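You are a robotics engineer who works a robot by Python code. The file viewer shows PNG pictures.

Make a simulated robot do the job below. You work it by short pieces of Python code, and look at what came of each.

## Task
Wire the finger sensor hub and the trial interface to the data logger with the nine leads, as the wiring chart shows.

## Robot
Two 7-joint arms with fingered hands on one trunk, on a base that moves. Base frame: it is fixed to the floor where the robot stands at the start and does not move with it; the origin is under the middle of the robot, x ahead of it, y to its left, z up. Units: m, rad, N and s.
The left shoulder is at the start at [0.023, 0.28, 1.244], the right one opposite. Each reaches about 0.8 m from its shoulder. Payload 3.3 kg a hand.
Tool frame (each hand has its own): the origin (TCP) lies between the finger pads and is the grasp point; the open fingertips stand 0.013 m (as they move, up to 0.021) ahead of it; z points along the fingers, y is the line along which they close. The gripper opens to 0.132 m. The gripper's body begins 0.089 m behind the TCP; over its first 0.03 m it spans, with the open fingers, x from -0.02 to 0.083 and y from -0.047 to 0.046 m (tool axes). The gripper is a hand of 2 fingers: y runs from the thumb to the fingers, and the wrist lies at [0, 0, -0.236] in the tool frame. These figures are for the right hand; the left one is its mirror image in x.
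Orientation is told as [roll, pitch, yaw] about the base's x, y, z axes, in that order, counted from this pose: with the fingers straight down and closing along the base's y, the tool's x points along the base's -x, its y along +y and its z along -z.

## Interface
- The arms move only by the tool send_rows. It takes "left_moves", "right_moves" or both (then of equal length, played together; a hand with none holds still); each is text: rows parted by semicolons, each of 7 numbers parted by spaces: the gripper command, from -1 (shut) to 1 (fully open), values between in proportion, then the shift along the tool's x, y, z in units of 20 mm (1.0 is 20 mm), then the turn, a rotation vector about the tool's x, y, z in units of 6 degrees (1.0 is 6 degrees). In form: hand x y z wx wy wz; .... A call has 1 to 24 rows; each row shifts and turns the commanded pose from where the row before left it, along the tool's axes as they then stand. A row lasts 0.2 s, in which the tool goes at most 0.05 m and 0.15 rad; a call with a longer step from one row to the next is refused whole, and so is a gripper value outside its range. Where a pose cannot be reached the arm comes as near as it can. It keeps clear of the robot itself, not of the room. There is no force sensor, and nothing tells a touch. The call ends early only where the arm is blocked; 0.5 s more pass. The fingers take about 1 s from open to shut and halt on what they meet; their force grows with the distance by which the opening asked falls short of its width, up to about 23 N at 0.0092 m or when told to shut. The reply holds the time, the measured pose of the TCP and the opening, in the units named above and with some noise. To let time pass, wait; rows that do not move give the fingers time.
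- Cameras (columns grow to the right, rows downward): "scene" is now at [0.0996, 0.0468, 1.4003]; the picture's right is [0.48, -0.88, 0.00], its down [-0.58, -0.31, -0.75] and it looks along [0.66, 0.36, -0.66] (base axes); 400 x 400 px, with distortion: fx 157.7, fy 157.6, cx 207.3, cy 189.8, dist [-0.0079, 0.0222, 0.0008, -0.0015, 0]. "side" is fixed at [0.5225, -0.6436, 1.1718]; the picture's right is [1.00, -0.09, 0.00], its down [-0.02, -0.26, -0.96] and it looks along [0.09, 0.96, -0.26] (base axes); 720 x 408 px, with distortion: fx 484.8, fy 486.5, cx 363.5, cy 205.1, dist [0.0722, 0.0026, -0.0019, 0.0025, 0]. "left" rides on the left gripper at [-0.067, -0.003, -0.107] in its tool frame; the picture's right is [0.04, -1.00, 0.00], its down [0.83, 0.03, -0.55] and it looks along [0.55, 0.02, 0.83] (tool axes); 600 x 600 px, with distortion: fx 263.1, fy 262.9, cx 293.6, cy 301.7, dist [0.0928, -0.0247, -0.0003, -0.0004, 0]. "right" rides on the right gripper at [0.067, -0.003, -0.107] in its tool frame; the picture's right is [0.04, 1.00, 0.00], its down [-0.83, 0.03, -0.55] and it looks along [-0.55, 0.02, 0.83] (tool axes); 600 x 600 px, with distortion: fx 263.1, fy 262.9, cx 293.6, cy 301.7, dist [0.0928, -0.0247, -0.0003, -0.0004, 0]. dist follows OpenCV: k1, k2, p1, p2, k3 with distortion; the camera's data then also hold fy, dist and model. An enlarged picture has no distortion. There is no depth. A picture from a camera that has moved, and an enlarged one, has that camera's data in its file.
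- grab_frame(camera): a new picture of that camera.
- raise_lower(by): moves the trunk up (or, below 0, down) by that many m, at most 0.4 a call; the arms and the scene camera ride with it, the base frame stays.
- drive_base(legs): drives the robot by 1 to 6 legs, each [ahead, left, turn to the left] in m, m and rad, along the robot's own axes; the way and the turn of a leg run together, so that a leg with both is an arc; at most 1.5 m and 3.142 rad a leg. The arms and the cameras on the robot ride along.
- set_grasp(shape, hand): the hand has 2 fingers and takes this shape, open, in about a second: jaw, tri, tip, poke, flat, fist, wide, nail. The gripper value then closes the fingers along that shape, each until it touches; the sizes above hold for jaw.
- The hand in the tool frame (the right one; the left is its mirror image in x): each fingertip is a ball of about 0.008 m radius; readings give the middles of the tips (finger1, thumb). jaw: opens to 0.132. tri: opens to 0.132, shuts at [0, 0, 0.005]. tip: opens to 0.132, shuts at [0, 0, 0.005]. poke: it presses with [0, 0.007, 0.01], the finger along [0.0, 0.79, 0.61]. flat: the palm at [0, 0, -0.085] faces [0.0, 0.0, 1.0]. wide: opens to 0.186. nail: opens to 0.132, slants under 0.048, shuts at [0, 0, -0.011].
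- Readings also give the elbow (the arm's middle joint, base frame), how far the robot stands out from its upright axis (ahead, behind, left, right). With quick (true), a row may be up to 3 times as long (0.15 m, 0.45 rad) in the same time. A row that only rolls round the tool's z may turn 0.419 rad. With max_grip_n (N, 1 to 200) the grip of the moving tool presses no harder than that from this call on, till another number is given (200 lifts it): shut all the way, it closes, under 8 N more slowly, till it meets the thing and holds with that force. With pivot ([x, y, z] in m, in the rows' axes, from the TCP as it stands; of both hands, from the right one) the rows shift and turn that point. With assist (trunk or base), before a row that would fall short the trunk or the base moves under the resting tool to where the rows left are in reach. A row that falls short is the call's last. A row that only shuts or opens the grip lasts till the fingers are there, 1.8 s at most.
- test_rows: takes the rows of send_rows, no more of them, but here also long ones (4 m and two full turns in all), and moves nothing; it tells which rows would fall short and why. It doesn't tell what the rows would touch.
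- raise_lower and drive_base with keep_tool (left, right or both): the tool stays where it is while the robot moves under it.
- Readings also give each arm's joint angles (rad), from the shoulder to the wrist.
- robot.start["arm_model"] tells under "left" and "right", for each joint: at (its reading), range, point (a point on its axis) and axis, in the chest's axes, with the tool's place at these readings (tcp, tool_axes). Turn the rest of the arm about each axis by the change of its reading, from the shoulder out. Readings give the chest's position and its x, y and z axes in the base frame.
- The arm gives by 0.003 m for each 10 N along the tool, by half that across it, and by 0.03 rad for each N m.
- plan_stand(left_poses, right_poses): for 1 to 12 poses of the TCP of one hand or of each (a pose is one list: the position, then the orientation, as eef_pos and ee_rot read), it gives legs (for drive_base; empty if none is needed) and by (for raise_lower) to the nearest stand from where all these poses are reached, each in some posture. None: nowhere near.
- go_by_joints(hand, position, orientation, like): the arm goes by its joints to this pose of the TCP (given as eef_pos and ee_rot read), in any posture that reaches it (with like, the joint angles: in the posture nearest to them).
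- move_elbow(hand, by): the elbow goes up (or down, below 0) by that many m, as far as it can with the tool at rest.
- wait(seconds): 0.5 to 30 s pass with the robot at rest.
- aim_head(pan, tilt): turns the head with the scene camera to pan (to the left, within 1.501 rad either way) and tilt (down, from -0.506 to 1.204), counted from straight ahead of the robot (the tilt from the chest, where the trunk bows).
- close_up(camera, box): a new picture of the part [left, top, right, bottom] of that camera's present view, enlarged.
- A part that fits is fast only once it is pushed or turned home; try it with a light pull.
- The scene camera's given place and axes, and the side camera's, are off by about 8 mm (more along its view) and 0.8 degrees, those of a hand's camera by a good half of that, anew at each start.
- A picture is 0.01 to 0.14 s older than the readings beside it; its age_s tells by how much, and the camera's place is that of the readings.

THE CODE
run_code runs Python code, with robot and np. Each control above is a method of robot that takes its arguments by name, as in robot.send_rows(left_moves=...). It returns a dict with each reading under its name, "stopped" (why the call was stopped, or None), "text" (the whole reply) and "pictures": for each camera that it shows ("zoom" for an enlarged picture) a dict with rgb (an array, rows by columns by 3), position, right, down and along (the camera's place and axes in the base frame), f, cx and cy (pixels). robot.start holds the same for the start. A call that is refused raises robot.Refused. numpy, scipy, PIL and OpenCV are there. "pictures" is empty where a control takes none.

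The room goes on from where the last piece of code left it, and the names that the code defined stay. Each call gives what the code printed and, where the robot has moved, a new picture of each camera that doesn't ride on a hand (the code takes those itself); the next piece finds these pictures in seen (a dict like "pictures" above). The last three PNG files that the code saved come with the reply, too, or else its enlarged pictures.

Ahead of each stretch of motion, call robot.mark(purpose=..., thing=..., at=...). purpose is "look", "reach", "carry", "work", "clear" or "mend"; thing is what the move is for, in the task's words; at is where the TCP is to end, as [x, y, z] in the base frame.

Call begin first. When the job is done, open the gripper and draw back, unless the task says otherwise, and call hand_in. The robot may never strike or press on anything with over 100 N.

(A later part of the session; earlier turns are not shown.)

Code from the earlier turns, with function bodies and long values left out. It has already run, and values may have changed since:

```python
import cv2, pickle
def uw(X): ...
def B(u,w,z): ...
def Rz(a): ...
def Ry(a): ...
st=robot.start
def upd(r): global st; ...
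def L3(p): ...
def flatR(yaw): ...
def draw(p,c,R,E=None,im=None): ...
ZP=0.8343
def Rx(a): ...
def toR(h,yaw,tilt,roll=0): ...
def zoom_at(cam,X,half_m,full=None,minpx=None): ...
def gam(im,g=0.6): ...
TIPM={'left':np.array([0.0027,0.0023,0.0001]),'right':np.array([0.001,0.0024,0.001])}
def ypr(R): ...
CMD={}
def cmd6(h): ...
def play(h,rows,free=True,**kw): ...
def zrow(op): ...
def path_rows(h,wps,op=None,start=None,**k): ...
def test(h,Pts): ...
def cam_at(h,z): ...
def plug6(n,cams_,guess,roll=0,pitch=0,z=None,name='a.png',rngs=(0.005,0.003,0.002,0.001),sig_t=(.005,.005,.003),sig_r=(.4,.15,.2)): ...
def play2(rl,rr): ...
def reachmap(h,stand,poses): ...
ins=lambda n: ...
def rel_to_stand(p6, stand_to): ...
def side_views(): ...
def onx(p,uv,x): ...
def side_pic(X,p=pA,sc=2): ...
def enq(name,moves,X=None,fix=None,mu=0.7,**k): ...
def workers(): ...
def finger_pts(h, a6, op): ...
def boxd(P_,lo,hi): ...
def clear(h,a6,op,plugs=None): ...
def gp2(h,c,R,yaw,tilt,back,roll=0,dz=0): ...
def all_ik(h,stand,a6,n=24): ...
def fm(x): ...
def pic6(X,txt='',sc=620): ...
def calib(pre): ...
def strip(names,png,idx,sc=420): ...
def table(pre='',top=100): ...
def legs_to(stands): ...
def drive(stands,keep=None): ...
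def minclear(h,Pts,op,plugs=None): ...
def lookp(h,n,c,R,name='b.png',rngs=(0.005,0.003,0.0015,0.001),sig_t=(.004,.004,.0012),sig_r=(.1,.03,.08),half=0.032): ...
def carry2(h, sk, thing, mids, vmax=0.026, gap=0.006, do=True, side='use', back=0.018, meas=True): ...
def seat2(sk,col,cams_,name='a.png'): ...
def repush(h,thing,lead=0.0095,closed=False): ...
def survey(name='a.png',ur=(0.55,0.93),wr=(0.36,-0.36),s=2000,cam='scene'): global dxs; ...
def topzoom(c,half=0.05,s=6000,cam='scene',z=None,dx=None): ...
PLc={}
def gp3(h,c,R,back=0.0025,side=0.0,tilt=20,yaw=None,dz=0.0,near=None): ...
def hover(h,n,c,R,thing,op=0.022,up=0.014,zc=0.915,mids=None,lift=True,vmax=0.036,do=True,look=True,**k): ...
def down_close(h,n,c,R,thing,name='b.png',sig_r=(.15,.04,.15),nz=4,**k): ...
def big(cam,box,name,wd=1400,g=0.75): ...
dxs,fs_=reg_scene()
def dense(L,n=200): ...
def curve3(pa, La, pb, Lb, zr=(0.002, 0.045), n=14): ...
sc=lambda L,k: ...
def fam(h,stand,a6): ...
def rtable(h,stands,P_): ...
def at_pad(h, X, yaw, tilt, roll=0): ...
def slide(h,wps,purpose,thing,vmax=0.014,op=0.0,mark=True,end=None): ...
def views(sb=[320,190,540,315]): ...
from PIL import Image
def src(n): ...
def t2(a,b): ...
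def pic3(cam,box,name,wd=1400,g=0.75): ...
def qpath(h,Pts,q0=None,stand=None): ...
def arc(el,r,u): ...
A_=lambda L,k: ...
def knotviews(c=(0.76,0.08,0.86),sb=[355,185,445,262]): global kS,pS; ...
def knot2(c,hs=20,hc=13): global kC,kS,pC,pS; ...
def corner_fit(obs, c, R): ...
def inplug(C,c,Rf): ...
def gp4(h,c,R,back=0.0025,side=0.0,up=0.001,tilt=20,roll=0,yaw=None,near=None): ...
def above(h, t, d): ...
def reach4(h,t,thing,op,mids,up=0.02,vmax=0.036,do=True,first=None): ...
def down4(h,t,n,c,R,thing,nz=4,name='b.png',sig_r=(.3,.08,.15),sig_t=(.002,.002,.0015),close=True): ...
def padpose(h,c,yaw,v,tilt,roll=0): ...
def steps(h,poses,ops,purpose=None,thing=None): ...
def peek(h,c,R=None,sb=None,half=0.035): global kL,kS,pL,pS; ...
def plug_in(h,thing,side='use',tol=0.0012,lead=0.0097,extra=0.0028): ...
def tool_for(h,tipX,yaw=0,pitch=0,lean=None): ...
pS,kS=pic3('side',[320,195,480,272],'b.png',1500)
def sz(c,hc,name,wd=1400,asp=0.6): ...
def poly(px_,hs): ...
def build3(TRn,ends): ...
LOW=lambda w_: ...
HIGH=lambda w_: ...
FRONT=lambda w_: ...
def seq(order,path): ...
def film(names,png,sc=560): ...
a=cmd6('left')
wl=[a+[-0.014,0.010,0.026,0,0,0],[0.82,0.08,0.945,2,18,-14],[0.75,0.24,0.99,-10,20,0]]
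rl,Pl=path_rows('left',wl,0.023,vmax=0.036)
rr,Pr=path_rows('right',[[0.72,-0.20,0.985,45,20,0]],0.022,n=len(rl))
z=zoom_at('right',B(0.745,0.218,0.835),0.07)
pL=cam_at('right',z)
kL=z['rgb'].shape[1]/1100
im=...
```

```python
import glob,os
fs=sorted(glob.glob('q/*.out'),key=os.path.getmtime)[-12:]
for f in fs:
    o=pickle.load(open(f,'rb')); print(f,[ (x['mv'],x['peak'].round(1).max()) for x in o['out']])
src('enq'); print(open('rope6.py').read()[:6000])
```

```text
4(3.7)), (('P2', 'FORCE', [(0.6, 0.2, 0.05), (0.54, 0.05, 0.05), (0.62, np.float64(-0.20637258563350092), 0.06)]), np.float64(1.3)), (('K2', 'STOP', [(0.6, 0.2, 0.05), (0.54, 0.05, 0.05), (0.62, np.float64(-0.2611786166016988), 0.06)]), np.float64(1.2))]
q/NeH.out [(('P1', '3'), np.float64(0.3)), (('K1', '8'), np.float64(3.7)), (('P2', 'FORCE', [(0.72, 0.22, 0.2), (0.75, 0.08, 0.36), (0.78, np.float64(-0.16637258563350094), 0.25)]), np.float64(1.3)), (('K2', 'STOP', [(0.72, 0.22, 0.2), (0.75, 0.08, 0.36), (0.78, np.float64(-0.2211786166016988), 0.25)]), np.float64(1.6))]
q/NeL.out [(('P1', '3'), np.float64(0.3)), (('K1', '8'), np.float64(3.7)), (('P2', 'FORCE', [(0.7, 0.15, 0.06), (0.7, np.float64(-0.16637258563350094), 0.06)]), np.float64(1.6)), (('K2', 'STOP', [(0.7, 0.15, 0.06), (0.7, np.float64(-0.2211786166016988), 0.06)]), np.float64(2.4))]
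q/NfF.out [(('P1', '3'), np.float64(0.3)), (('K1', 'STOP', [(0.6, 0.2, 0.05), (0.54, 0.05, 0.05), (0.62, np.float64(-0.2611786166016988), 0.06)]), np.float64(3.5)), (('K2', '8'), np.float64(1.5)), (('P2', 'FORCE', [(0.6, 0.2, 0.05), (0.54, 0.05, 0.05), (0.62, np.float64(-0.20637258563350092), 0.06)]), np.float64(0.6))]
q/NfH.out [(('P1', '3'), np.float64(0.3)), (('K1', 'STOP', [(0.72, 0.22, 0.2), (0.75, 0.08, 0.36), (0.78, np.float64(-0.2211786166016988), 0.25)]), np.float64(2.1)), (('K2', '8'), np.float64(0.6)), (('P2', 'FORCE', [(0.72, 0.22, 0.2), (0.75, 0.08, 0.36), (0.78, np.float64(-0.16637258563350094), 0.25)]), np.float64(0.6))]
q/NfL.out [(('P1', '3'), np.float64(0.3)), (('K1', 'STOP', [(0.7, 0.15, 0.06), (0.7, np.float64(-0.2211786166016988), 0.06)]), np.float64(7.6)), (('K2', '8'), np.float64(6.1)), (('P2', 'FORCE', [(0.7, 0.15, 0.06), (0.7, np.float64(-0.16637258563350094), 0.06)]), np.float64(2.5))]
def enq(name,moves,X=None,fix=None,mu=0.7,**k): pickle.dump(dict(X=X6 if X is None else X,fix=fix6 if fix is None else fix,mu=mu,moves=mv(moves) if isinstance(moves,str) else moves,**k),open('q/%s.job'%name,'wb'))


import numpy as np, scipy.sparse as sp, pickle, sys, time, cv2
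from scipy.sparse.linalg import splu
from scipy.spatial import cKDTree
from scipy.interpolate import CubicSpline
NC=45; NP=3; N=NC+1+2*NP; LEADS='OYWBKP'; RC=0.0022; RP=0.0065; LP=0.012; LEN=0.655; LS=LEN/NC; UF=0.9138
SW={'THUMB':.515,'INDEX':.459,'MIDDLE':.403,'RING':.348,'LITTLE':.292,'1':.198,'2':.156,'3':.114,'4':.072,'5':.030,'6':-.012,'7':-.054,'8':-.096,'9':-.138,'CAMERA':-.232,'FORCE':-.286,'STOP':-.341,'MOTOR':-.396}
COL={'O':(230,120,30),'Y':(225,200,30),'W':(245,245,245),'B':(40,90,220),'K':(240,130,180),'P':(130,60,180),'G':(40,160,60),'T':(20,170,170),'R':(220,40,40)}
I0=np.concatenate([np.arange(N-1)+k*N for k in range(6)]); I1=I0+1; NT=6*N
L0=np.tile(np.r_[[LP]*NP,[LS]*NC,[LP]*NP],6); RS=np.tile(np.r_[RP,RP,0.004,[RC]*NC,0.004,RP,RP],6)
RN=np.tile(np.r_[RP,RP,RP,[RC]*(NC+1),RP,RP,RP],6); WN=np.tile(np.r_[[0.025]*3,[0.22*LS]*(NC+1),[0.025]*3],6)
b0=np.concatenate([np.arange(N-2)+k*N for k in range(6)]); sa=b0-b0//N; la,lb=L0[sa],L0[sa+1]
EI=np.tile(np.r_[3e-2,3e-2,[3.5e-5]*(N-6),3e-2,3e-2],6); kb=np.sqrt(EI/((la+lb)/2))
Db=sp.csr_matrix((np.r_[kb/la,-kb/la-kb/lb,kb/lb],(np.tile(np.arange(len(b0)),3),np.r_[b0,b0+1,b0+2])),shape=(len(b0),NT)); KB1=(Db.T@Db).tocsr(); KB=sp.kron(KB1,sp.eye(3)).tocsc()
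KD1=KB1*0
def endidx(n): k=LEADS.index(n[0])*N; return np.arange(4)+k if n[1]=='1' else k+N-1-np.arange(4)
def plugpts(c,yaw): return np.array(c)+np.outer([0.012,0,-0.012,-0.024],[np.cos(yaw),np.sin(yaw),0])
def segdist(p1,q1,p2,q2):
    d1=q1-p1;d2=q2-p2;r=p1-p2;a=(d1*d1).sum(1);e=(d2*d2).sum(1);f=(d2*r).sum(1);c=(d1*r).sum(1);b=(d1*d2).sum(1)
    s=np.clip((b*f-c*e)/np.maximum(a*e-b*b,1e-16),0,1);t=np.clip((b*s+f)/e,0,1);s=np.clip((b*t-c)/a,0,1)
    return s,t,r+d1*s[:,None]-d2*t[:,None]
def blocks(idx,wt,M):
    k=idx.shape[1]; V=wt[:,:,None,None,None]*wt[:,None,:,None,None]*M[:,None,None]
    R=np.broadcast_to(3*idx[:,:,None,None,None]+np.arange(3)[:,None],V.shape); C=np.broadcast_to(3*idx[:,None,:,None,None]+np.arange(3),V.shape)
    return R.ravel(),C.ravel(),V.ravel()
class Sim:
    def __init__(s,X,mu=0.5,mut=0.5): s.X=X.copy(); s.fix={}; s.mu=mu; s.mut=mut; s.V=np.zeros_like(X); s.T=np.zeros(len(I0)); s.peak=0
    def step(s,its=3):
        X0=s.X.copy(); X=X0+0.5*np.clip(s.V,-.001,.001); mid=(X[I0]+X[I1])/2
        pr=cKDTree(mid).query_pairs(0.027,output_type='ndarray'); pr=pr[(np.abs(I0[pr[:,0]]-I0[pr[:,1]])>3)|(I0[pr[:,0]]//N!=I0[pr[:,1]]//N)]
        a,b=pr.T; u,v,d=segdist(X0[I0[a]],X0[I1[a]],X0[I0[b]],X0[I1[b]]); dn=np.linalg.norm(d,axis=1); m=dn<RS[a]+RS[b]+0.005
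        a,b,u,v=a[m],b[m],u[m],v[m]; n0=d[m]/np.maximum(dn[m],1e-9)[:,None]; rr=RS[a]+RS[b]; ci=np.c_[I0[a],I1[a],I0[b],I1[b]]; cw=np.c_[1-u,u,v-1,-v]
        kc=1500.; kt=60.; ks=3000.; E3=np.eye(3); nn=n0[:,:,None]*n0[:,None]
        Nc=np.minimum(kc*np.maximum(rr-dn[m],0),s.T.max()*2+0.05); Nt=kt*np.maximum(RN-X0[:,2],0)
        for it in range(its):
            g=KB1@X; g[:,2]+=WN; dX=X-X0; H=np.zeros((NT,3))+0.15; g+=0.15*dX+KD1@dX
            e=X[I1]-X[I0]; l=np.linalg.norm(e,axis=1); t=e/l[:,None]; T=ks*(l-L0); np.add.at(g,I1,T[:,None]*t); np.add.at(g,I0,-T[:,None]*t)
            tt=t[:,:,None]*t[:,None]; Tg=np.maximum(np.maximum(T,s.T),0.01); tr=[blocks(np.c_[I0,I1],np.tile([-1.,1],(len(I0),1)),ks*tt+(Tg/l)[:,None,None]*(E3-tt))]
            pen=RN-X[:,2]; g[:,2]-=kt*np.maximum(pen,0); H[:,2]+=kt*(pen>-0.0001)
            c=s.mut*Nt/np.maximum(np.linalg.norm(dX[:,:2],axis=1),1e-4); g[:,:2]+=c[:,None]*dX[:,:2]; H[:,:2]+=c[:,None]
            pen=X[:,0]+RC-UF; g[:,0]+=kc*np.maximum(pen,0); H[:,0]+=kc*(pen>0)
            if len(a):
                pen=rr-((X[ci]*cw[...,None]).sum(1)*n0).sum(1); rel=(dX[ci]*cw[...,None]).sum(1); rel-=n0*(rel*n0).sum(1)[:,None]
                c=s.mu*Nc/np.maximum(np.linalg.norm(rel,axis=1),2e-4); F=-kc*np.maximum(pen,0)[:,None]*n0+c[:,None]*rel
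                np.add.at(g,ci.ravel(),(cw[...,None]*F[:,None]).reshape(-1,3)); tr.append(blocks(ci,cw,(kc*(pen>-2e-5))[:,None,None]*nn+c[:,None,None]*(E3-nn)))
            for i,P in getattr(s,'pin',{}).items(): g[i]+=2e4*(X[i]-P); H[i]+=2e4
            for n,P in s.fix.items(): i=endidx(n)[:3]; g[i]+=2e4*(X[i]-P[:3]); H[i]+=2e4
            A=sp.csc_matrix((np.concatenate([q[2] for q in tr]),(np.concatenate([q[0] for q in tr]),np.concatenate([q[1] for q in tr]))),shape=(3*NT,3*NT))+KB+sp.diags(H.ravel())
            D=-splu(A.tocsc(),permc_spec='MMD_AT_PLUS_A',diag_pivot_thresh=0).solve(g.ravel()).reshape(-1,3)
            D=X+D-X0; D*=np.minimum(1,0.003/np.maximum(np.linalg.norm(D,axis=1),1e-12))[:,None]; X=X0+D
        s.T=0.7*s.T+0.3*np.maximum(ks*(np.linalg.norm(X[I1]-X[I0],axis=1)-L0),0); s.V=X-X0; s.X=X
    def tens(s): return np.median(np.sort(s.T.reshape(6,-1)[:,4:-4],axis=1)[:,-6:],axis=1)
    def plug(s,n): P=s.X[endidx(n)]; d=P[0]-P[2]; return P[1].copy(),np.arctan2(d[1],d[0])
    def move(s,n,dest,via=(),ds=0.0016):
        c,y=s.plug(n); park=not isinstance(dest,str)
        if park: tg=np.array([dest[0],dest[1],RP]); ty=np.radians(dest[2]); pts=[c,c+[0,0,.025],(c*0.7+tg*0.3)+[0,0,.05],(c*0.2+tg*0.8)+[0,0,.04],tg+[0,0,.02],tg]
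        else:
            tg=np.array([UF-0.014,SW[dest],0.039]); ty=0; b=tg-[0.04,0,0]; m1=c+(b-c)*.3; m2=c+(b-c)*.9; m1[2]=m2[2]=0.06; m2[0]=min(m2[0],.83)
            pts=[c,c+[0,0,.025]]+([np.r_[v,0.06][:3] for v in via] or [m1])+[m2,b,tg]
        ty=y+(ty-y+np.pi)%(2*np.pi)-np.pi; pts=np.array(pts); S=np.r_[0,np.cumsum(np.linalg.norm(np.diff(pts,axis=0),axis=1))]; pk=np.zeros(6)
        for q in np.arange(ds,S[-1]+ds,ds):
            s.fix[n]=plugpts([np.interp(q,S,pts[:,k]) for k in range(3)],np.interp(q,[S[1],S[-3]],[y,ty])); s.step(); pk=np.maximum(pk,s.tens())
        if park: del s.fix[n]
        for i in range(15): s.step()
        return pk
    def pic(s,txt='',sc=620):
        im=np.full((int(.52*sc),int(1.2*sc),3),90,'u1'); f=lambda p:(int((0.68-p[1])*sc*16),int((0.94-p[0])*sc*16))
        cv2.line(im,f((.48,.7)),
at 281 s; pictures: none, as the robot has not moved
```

```python
table('N'); film(['NbH','NdH'])
```

```text
NaF spare 120  | P1>FOR[f]:0.6 P2>3[f]:0.3 K1>STO[f]:2.3 K2>8:0.5
NaH spare 120  | P1>FOR[f]:0.8 P2>3[f]:0.3 K1>STO[f]:1.7 K2>8:0.4
NaL spare 120  | P1>FOR[f]:4.5 P2>3[f]:3.0 K1>STO[f]:3.6 K2>8[f]:2.0
NbF spare 120  | K1>STO[f]:0.9 K2>8[f]:0.7 P1>FOR[f]:0.2 P2>3[f]:0.3
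NbH spare 120  | K1>STO[f]:0.5 K2>8:0.4 P1>FOR[f]:0.3 P2>3[f]:0.4
NbL spare 120  | K1>STO[f]:6.5 K2>8[Of]:4.8 P1>FOR[f]:0.3 P2>3[f]:0.2
NcF spare 120  | P1>3[f]:0.3 P2>FOR:2.0 K1>STO[f]:2.0 K2>8:0.8
NcH spare 120  | P1>3[f]:0.3 P2>FOR:1.6 K1>STO[f]:1.4 K2>8:0.5
NcL spare 120  | P1>3[f]:0.3 P2>FOR:4.1 K1>STO[f]:5.0 K2>8[f]:3.1
NdF spare 120  | P1>FOR[f]:0.6 K1>STO[f]:2.3 K2>8[f]:0.4 P2>3[f]:0.6
NdH spare 120  | P1>FOR[f]:0.8 K1>STO[f]:0.7 K2>8:0.5 P2>3[f]:0.2
NdL spare 120  | P1>FOR[f]:4.5 K1>STO[f]:3.2 K2>8[f]:1.2 P2>3[f]:0.2
NeF spare 120  | P1>3[f]:0.3 K1>8[f]:3.7 P2>FOR:0.8 K2>STO:1.2
NeH spare 120  | P1>3[f]:0.3 K1>8[f]:3.7 P2>FOR:0.8 K2>STO:1.6
NeL spare 120  | P1>3[f]:0.3 K1>8[f]:3.7 P2>FOR:1.6 K2>STO:2.4
NfF spare 120  | P1>3[f]:0.3 K1>STO[f]:3.5 K2>8[f]:1.4 P2>FOR[fz]:0.6
NfH spare 120  | P1>3[f]:0.3 K1>STO[f]:2.1 K2>8[f]:0.6 P2>FOR[f]:0.6
NfL spare 120  | P1>3[f]:0.3 K1>STO[f]:7.6 K2>8[f]:5.9 P2>FOR[f]:0.5
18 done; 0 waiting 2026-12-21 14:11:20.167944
Traceback (most recent call last):
  File "code237", line 1, in <module>
    table('N'); film(['NbH','NdH'])
                ~~~~^^^^^^^^^^^^^^^
TypeError: film() missing 1 required positional argument: 'png'
at 281 s; pictures: none, as the robot has not moved
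```

```python
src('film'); film(['NbH','NdH'],'a.png')
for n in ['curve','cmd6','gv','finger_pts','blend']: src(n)
```

```text
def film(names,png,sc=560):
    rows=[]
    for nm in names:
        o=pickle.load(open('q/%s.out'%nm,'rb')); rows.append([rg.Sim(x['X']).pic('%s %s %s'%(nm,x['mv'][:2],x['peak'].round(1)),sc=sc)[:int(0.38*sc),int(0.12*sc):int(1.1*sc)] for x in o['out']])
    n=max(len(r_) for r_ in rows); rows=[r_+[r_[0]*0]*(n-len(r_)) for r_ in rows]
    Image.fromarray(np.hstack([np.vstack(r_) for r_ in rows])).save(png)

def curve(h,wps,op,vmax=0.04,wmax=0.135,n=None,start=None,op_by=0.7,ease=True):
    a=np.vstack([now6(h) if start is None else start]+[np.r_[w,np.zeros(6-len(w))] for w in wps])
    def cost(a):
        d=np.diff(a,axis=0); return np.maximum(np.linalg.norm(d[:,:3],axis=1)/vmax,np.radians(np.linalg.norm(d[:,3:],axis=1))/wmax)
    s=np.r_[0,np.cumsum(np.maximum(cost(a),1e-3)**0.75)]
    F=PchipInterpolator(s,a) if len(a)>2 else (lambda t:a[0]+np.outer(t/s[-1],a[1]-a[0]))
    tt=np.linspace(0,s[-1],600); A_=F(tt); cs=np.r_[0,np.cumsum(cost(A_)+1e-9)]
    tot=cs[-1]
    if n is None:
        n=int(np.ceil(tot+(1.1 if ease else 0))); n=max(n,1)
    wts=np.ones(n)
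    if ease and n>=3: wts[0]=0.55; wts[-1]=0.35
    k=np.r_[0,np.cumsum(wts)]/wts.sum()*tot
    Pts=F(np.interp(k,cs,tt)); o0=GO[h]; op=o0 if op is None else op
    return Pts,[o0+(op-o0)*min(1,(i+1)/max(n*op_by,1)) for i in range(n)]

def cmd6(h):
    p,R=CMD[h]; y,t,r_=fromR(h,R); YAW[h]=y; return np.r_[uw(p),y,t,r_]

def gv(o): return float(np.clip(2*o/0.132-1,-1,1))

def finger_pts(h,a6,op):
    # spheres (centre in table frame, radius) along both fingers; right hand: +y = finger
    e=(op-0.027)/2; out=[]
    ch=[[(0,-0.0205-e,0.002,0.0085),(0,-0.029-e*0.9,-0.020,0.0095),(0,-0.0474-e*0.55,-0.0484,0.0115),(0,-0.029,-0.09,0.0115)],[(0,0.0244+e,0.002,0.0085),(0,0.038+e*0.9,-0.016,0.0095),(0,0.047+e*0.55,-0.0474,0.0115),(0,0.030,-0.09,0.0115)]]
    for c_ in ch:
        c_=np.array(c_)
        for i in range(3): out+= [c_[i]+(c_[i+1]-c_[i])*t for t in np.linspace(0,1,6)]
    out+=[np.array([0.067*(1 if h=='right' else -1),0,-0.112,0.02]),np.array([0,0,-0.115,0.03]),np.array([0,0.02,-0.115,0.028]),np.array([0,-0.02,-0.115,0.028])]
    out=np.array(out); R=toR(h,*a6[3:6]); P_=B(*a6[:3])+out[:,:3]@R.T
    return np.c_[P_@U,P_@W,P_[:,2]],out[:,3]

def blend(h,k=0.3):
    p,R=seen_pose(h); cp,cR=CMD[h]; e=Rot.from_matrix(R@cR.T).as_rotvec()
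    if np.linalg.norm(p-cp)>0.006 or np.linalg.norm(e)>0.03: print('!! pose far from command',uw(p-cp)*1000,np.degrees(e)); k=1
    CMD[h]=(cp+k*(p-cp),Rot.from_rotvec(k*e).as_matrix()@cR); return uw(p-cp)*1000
at 281 s; pictures: a.png
```

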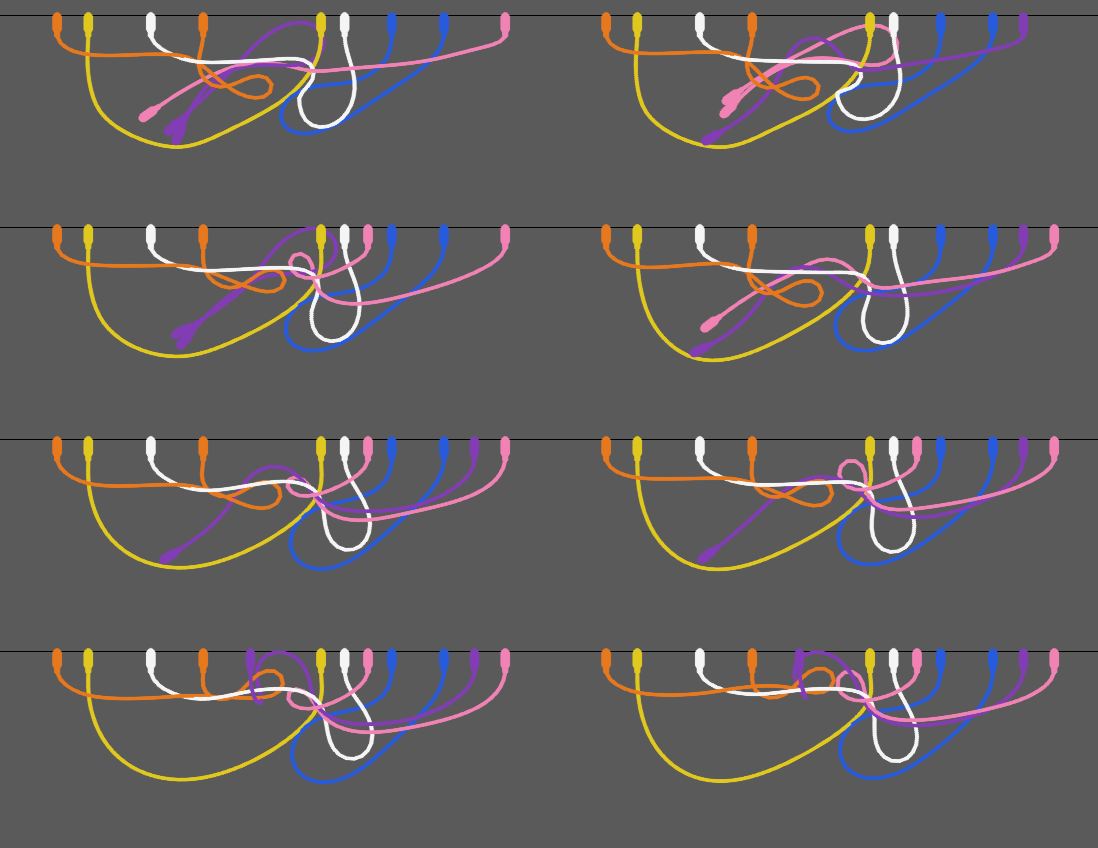

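```python
h='right'
print({k:(uw(v[0]).round(4),ypr(v[1]).round(1)) for k,v in PLc.items()})
cK,RK=PLc['K1']
t=padpose(h,cK,122,(0,0,0),20); print(t)
hov=padpose(h,cK,122,(0,0,26),20)
a=cmd6(h)
w=[np.r_[0.748,0.165,0.94,a[3]+(122-a[3])*0.62,20,0],np.r_[hov[0],hov[1]-0.004,0.885,119,20,0],hov]
rows,Pts=path_rows(h,w,0.005,vmax=0.032); print(len(rows),minclear(h,Pts,0.02),test(h,Pts)); print(Pts.round(3))
```

```text
{'W1': (array([ 0.762 , -0.2144,  0.8329]), array([-87.3,  -3.8,   0.1])), 'Y2': (array([ 0.7933, -0.2395,  0.8311]), array([-62.6,  -0.1,   1.5])), 'Y1': (array([ 0.825 , -0.2004,  0.832 ]), array([-62.5,  -3.3,   0. ])), 'B1': (array([ 0.7405, -0.1062,  0.8334]), array([-110.1,   -5.7,    0.1])), 'B2': (array([ 0.7042, -0.1614,  0.8313]), array([-100.9,    0.9,    0.1])), 'P1': (array([0.7066, 0.2252, 0.8328]), array([137.2,  -1.7,   1.2])), 'P2': (array([0.7203, 0.2334, 0.833 ]), array([122.1,   0.1,   0.1])), 'K1': (array([0.7495, 0.2131, 0.8324]), array([122. ,   0.4,   2.5])), 'K2': (array([0.7747, 0.2081, 0.8325]), array([106.5,   0.5,   2.6]))}
[  0.7527   0.2138   0.835  122.      20.       0.    ]
10 {'box': 89.0} True
[[  0.748   0.099   0.984  56.618  20.191   0.006]
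 [  0.748   0.105   0.982  60.857  20.162   0.005]
 [  0.748   0.117   0.977  68.564  20.11    0.003]
 [  0.748   0.129   0.969  76.272  20.065   0.002]
 [  0.748   0.142   0.96   83.979  20.028   0.001]
 [  0.748   0.155   0.949  91.687  20.005   0.   ]
 [  0.748   0.169   0.936  99.394  20.      0.   ]
 [  0.75    0.185   0.921 107.102  20.      0.   ]
 [  0.752   0.202   0.901 114.809  20.      0.   ]
 [  0.753   0.213   0.872 120.968  20.      0.   ]
 [  0.753   0.214   0.861 122.     20.      0.   ]]
at 281 s; pictures: scene, side
```

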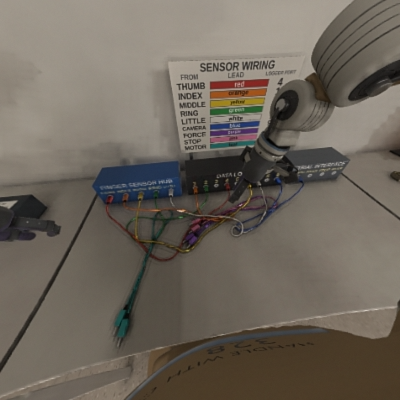

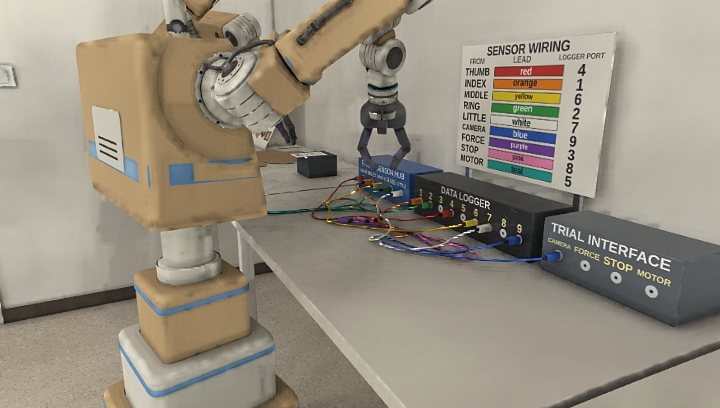

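```python
robot.mark(purpose='reach',thing='pink lead',at=L3(B(*t[:3]))); play(h,rows+[zrow(0.005)])
cK,RK=lookp(h,'K1',cK,RK,name='c.png'); peek(h,cK,RK,half=0.04)
```

```text
right 11 rows t 283.6 cmd [  0.7527   0.2136   0.861  122.0777  19.9458   0.048 ] seen-cmd [ 0.2 -0.8  0.3] grip 0.0048 q [2.012, 0.264, -2.213, 1.662, -0.675, 0.503, -0.421]
plug [0.7517 0.2113 0.8305] moved [ 2.2 -1.7 -2. ] dz -1.1 ypr [121.4   0.2   0.2] 133
at 284 s; pictures: scene, side, c.png, a.png, b.png
```

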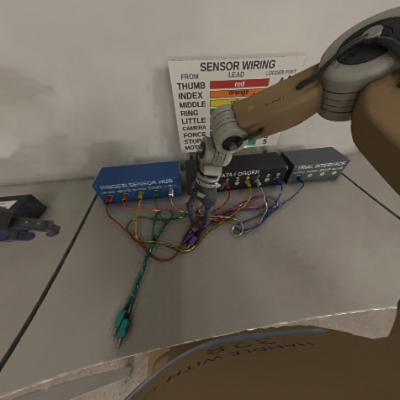

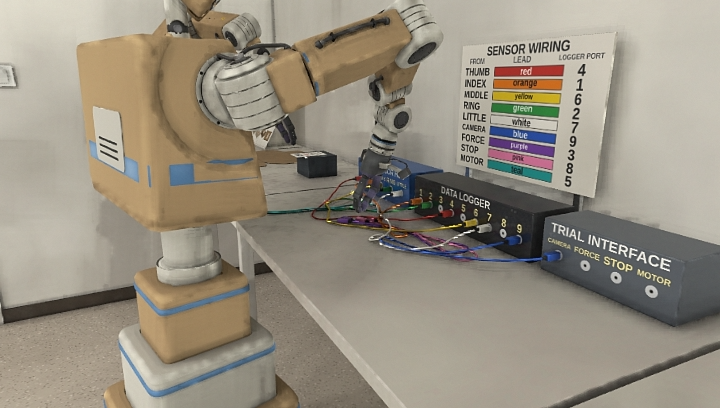

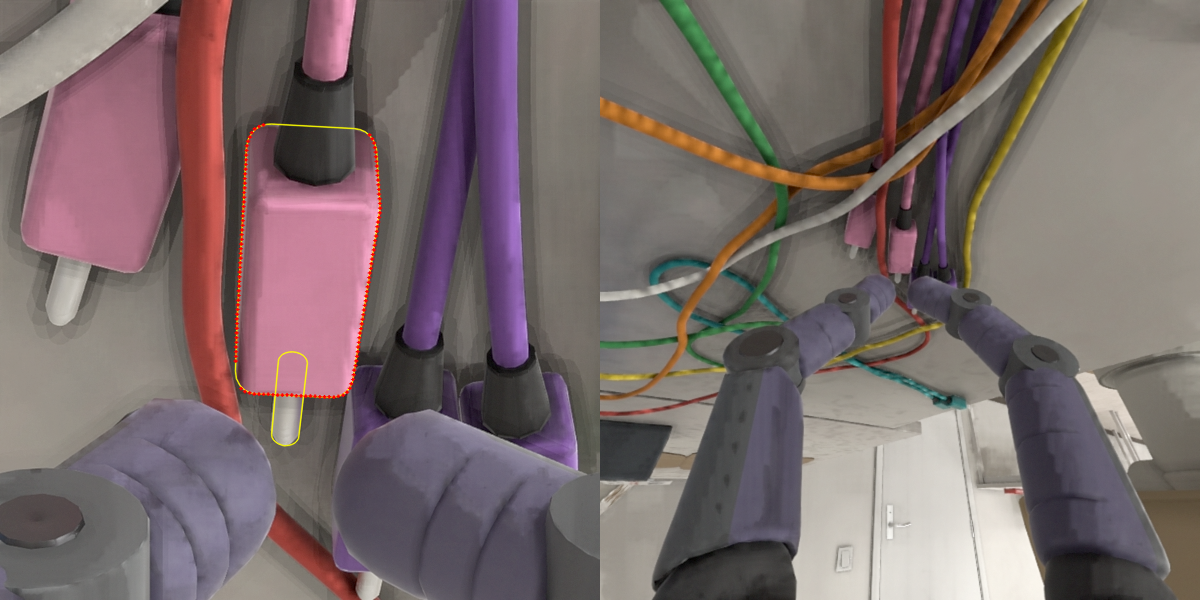

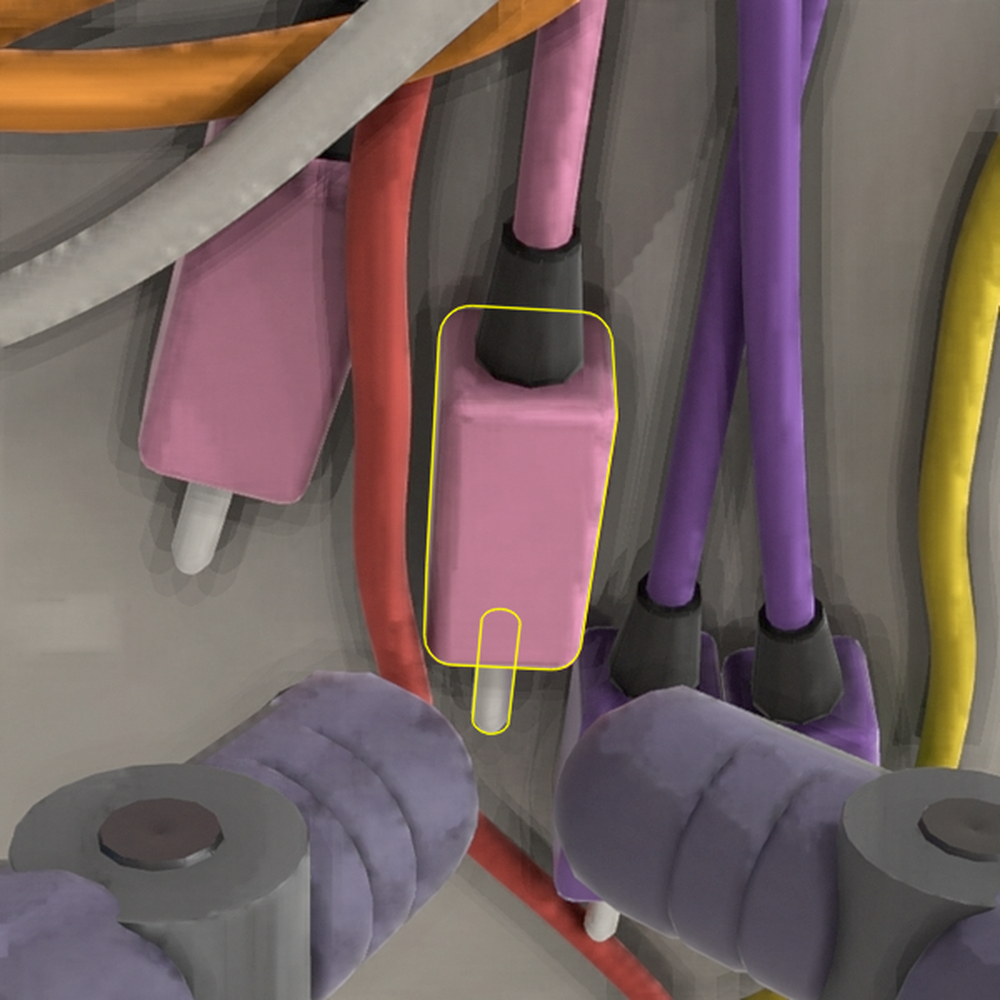

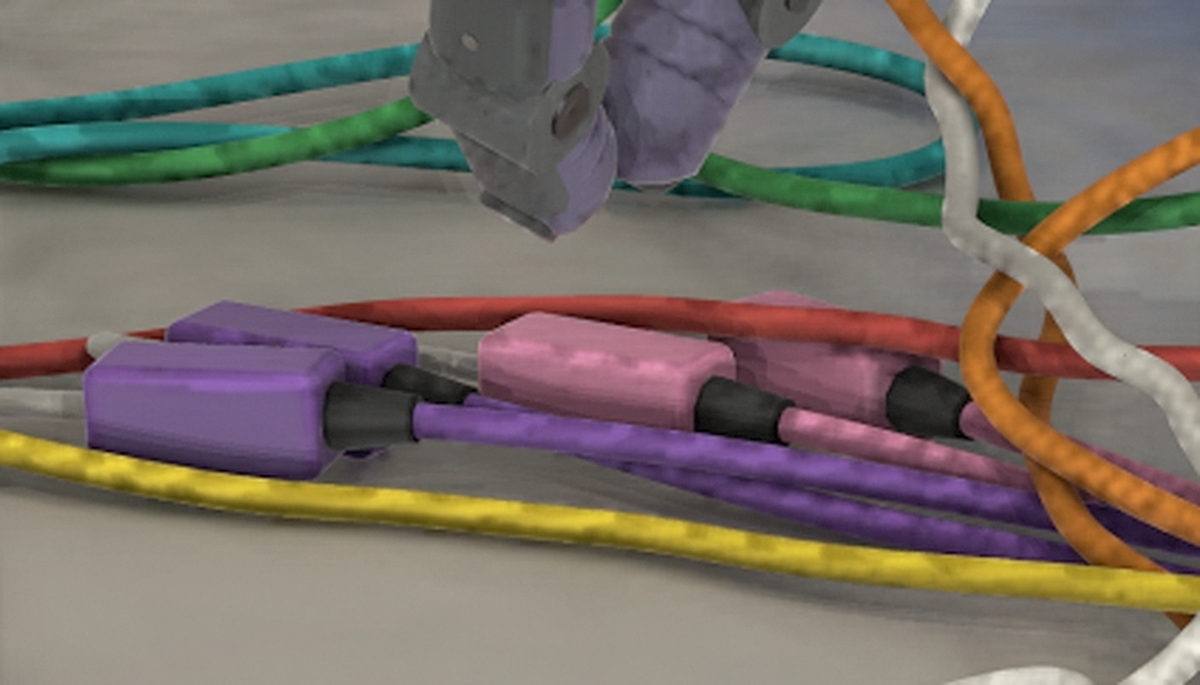

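```python
Rf=flatR(np.radians(121.4))
cK2,RK2=lookp(h,'K2',PLc['K2'][0]+(cK-PLc['K1'][0]),PLc['K2'][1],name='c.png')
print('K2 in K1',(Rf.T@(cK2-cK)*1000).round(1))
red=curve3(pL,A_([(395,85),(382,200),(380,300),(382,400),(380,500),(385,600),(405,685)],kL),pS,A_([(320,313),(450,307),(600,307),(750,316),(880,335),(955,345),(1100,352)],kS),zr=(0.002,0.03),n=8)
print(inplug(red,cK,Rf))
p2=curve3(pL,A_([(672,595),(685,500),(700,400),(715,300),(728,200)],kL),pS,A_([(470,402),(560,440),(650,472),(800,510),(950,540),(1050,552)],kS),zr=(0.001,0.02),n=6); print(inplug(p2,cK,Rf))
p1=curve3(pL,A_([(792,620),(780,500),(772,400),(770,200),(770,0)],kL),pS,A_([(420,422),(600,440),(800,468),(1000,505),(1100,525)],kS),zr=(0.001,0.02),n=6); print(inplug(p1,cK,Rf))
tp,tR=CMD[h]; print('pad',(Rf.T@(tp+tR@TIPM[h]-cK)*1000).round(1))
```

```text
plug [0.7766 0.2061 0.8308] moved [-0.3 -0.3  0.3] dz -0.8 ypr [104.7  -0.8  -0. ] 93
K2 in K1 [-17.5 -18.5   0.3]
[[-39.1 -10.    9.8   0.7]
 [-33.5 -10.5   9.5   0.4]
 [-27.6 -10.6   9.5   0.9]
 [-20.9 -10.5   9.2   0.8]
 [-13.7 -10.3   9.2   0.5]
 [ -5.3 -10.3   8.6   0.8]
 [  4.1  -9.7   8.    0.7]
 [ 15.   -7.9   6.8   0.6]]
[[  8.6  13.8   1.3   0.5]
 [  1.3  13.7  -0.2   0.5]
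 [ -5.4  13.6  -1.7   0.5]
 [-12.1  13.5  -2.6   0.4]
 [-18.3  13.3  -3.5   0.7]
 [-24.4  13.   -3.8   0.7]]
[[ 10.   24.    2.2   0.2]
 [ -3.   20.4   1.9   0.6]
 [-14.3  17.5   1.6   0.4]
 [-24.2  15.4   1.3   0.3]
 [-32.9  13.8   1.    0.6]
 [-40.5  12.3   0.4   0.4]]
pad [ 2.3  1.1 28. ]
at 284 s; pictures: c.png
```

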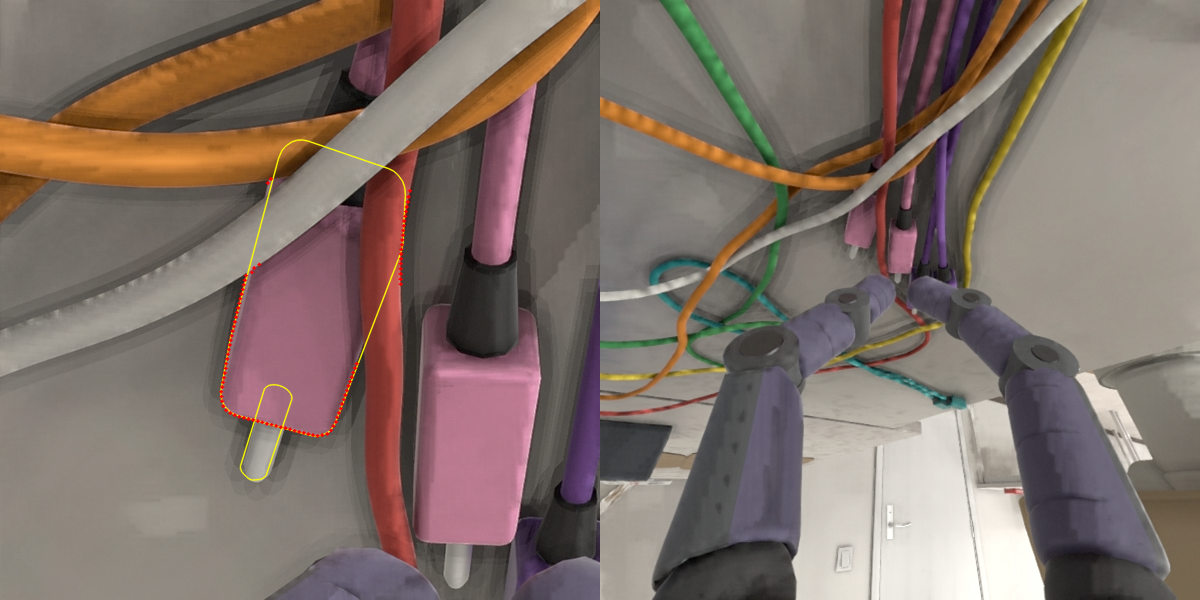

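```python
def balls(h,c,yaw,Rb,Lb,tilt=20):
    # tool pose and opening from the wanted centres (mm, plug frame; z from a lying plug's axis) of the right and left tip balls
    Rb=np.array(Rb,float); Lb=np.array(Lb,float); d=Lb-Rb; n=np.linalg.norm(d); d/=n; t=np.radians(tilt)
    rl=np.arcsin(d[2]/np.cos(t)); y0=Ry(-t)@Rx(rl)@np.array([0,1,0.]); dy=np.degrees(np.arctan2(d[1],d[0])-np.arctan2(y0[1],y0[0]))
    X=np.r_[c[:2],ZP]+flatR(np.radians(yaw))@((Rb+Lb)/2-[0,0,2.0])/1000
    return np.r_[uw(X-toR(h,yaw+dy,tilt,np.degrees(rl))@TIPM[h]),yaw+dy,tilt,np.degrees(rl)],max(n-16,0)/1000
def bsteps(h,c,yaw,seq,tilt=20,do=True,purpose=None,thing=None):
    PO=[balls(h,c,yaw,*s,tilt=tilt) for s in seq]; ps=np.array([p for p,o in PO]); ops=[o for p,o in PO]
    print(np.c_[ps,ops].round(4)); ok=test(h,np.vstack([cmd6(h),ps]))
    if ok and do: steps(h,ps,ops,purpose,thing)
    return ok
seq=[((4,-3,21),(1.5,16.5,23.5)),((5,-2.5,15.6),(1,16,20)),((5,-2.5,15.3),(1,16,19.7)),((5.5,-7,15.2),(0.5,16,20.5)),((6,-11,14.2),(0,16,20.3)),((6.3,-14.5,11.5),(-0.5,16,18.4)),((6.5,-16.5,7),(-0.5,15.5,14.4)),((6.5,-17,3),(-0.5,15,10.4)),((6.5,-17,3),(-0.5,15,10.4))]
bsteps(h,cK,121.4,seq,do=False)
```

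```text
[[  0.7478   0.2115   0.8539 126.0529  20.       7.7149   0.0038]
 [  0.7477   0.2121   0.8491 128.7468  20.      13.9432   0.0034]
 [  0.7477   0.2121   0.8488 128.7468  20.      13.9432   0.0034]
 [  0.7496   0.2133   0.8492 128.9637  20.      13.5193   0.0081]
 [  0.7513   0.2143   0.8486 129.3246  20.      13.2495   0.0123]
 [  0.7528   0.2151   0.8463 129.3589  20.      13.2648   0.016 ]
 [  0.7538   0.2159   0.842  129.0227  20.      13.562    0.0176]
 [  0.7543   0.2161   0.838  129.0227  20.      13.562    0.0176]
 [  0.7543   0.2161   0.838  129.0227  20.      13.562    0.0176]]
at 284 s; pictures: scene, side
```

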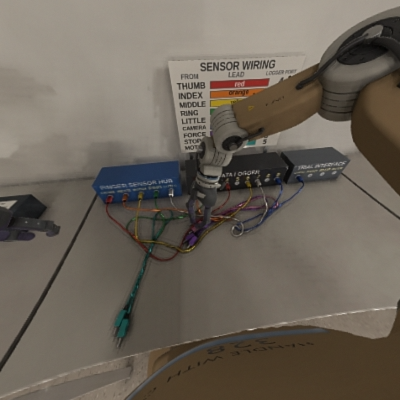

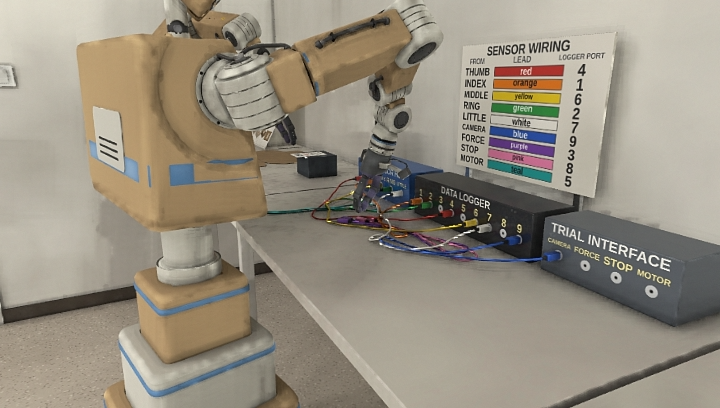

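```python
def rb(Rb,op,dyaw,roll,tilt=20):
    # left ball from the right one, the opening and the hand's turn
    d=Rz(np.radians(dyaw))@Ry(-np.radians(tilt))@Rx(np.radians(roll))@np.array([0,1,0.]); return (Rb,np.array(Rb)+d*(16+op*1000))
seq=[rb((4.5,-3,21),0.005,4,7),rb((5,-2.5,15.6),0.005,7.5,13.5),rb((5,-2.5,15.3),0.005,7.5,13.5),rb((5.5,-7,15.2),0.009,7.5,13.5),rb((6,-11,14.2),0.013,7.5,13.5),rb((6.3,-14.7,11.5),0.0175,7.5,13.5),rb((6.3,-15,11.2),0.0175,7.5,13.5)]
print(np.array([s[1] for s in seq]).round(1))
bsteps(h,cK,121.4,seq); peek(h,cK,RK,half=0.04)
```

```text
[[ 2.2 17.7 23.4]
 [ 0.7 17.5 20.2]
 [ 0.7 17.5 19.9]
 [ 0.3 16.8 20.7]
 [ 0.  16.7 20.6]
 [-0.6 17.2 18.8]
 [-0.6 16.9 18.5]]
[[  0.7469   0.2116   0.8539 125.4     20.       7.       0.005 ]
 [  0.7471   0.2116   0.8493 128.9     20.      13.5      0.005 ]
 [  0.7471   0.2116   0.849  128.9     20.      13.5      0.005 ]
 [  0.7492   0.213    0.8493 128.9     20.      13.5      0.009 ]
 [  0.751    0.2141   0.8487 128.9     20.      13.5      0.013 ]
 [  0.7524   0.2148   0.8465 128.9     20.      13.5      0.0175]
 [  0.7527   0.215    0.8462 128.9     20.      13.5      0.0175]]
Traceback (most recent call last):
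  File "code243", line 6, in <module>
    bsteps(h,cK,121.4,seq); peek(h,cK,RK,half=0.04)
    ~~~~~~^^^^^^^^^^^^^^^^
  File "code242", line 10, in bsteps
    if ok and do: steps(h,ps,ops,purpose,thing)
                  ~~~~~^^^^^^^^^^^^^^^^^^^^^^^^
  File "code193", line 5, in steps
    return play(h,rows_of(h,np.array([cmd6(h)]+list(poses)),ops))
  File "code50", line 33, in play
    part=rows[i:i+24]; r=upd(robot.send_rows(**{h+'_moves':'; '.join(part)},**kw)); advance(h,part)
                             ~~~~~~~~~~~~~~~^^^^^^^^^^^^^^^^^^^^^^^^^^^^^^^^^^^^^
Refused: row 1 steps farther than a row can; nothing moved
at 284 s; pictures: scene, side
```

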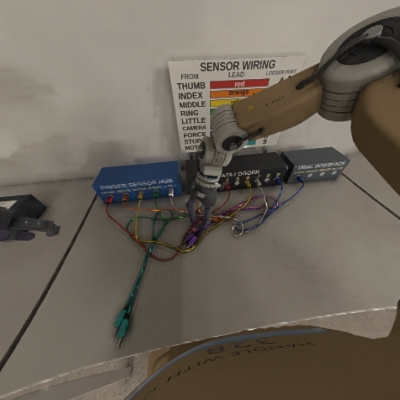

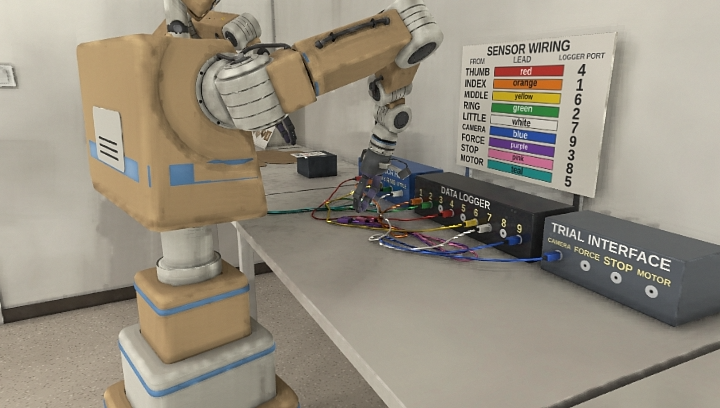

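```python
seq=[rb((4,-4.5,23),0.005,3,4.5),rb((4.7,-3,18),0.005,5.5,9.5),rb((5,-2.5,15.4),0.005,7.5,13.5),rb((5,-2.8,15.3),0.005,7.5,13.5),rb((5.5,-7,15.2),0.009,7.5,13.5),rb((6,-11,14.2),0.013,7.5,13.5),rb((6.3,-14.7,11.5),0.0175,7.5,13.5)]
bsteps(h,cK,121.4,seq); peek(h,cK,RK,half=0.04)
```

```text
[[  0.7482   0.212    0.8556 124.4     20.       4.5      0.005 ]
 [  0.7472   0.2117   0.8512 126.9     20.       9.5      0.005 ]
 [  0.7471   0.2116   0.8491 128.9     20.      13.5      0.005 ]
 [  0.7473   0.2117   0.849  128.9     20.      13.5      0.005 ]
 [  0.7492   0.213    0.8493 128.9     20.      13.5      0.009 ]
 [  0.751    0.2141   0.8487 128.9     20.      13.5      0.013 ]
 [  0.7524   0.2148   0.8465 128.9     20.      13.5      0.0175]]
right 7 rows t 285.4 cmd [  0.7524   0.2147   0.8463 128.9229  20.0531  13.4587] seen-cmd [-0.1 -0.4 -0.7] grip 0.0181 q [1.913, 0.0, -2.337, 1.22, -0.782, 0.934, -0.709]
at 285 s; pictures: scene, side, a.png, b.png
```

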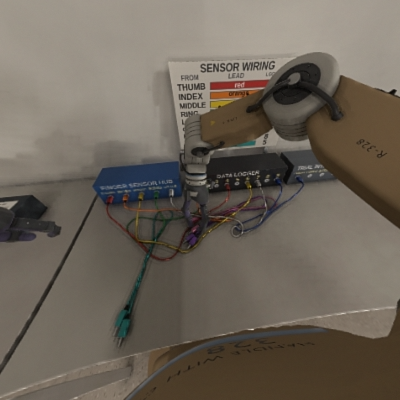

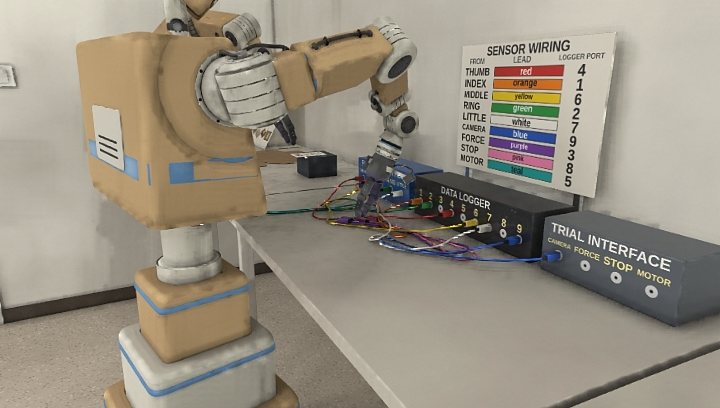

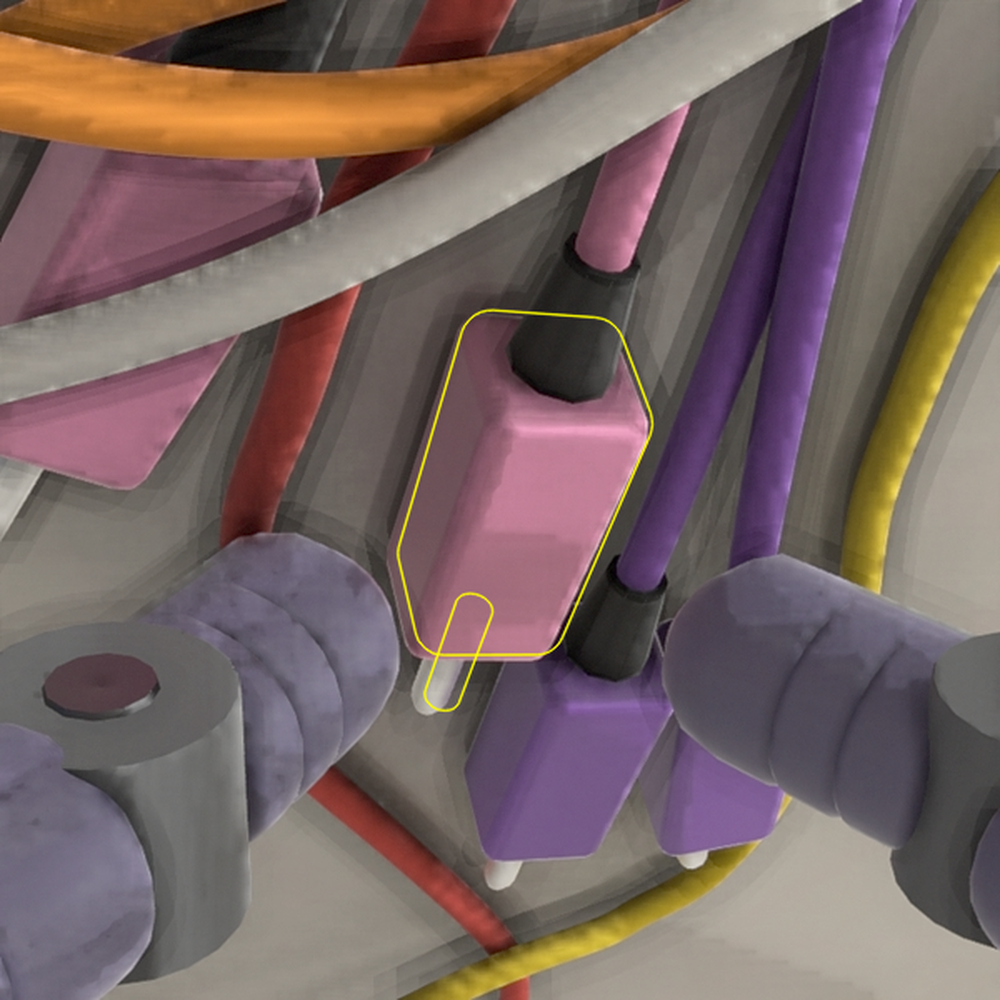

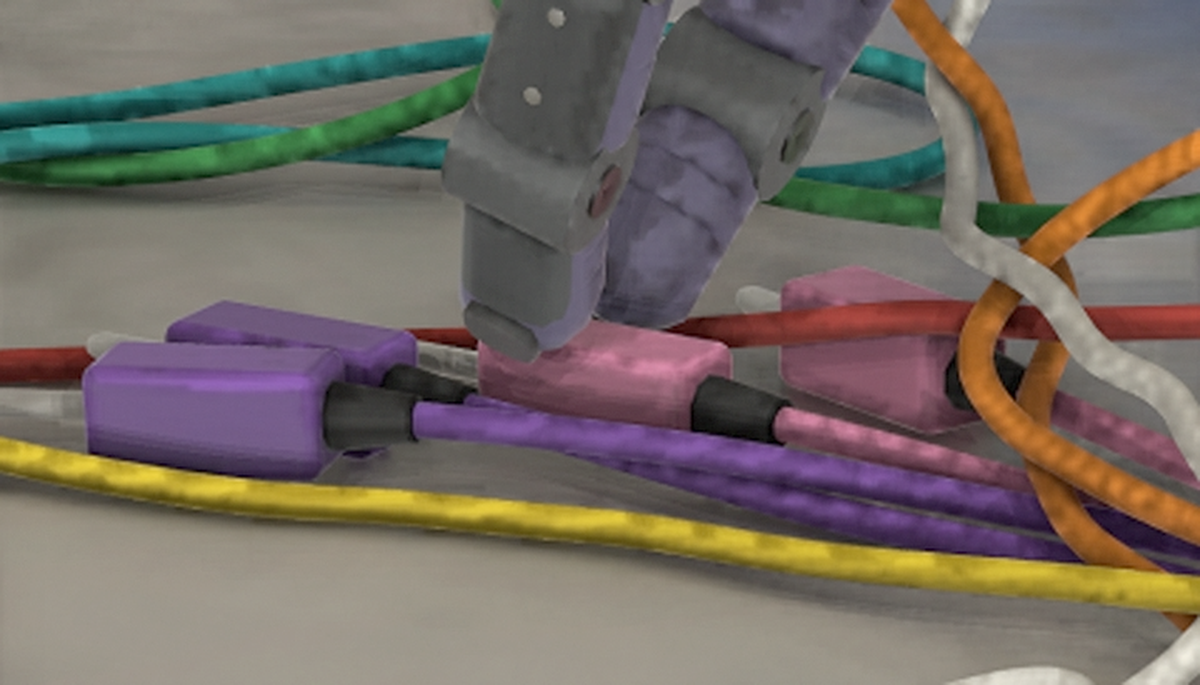

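```python
cK0=cK.copy()
cK,RK=lookp(h,'K1',cK,RK,name=None)
c0=np.r_[cK0[:2],ZP]
red=curve3(pL,A_([(470,20),(400,130),(350,230),(312,340),(278,430),(248,530)],kL),pS,A_([(680,331),(780,324),(880,316),(960,315),(1040,320),(1200,325)],kS),zr=(0.002,0.03),n=8)
print(inplug(red,c0,Rf))
red2=curve3(pL,A_([(322,782),(400,845),(470,905),(505,945)],kL),pS,A_([(0,365),(85,360),(250,345),(420,338),(470,336),(560,335)],kS),zr=(0.002,0.03),n=6)
print(inplug(red2,c0,Rf))
print('K1',(Rf.T@(cK-c0)*1000).round(1))
cK2,RK2=plug6('K2',[('side',None),(h,None)],(0.787,0.208,98),name='c.png'); print((Rf.T@(cK2-c0)*1000).round(1))
```

```text
plug [0.7533 0.2111 0.8321] moved [ 1.7 -0.2  1.6] dz 0.5 ypr [120.3  -0.6   0.2] 134
[[-45.4 -17.5  10.8   0.3]
 [-41.1 -18.7  10.2   0.5]
 [-36.2 -19.7   9.3   0.3]
 [-30.7 -20.5   8.4   0.2]
 [-24.2 -20.8   7.2   0.4]
 [-16.7 -21.1   5.7   0.4]
 [ -7.9 -21.4   3.6   0.4]
 [  2.5 -21.3   1.2   0.7]]
[[42.6 -8.3 -2.7  0.4]
 [48.5 -3.3 -2.7  0.4]
 [55.2  2.2 -3.   0.5]
 [63.1  8.5 -3.6  0.4]
 [71.7 14.9 -3.9  0.3]
 [73.6 18.5  0.3 20.1]]
K1 [-1.1 -1.3  0.5]
K2 [0.787  0.2116 0.8285] dz -3.1 ypr [99.3  6.2 -4.2] [55, 83]
[-18.2 -30.3  -3.1]
at 285 s; pictures: c.png
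```

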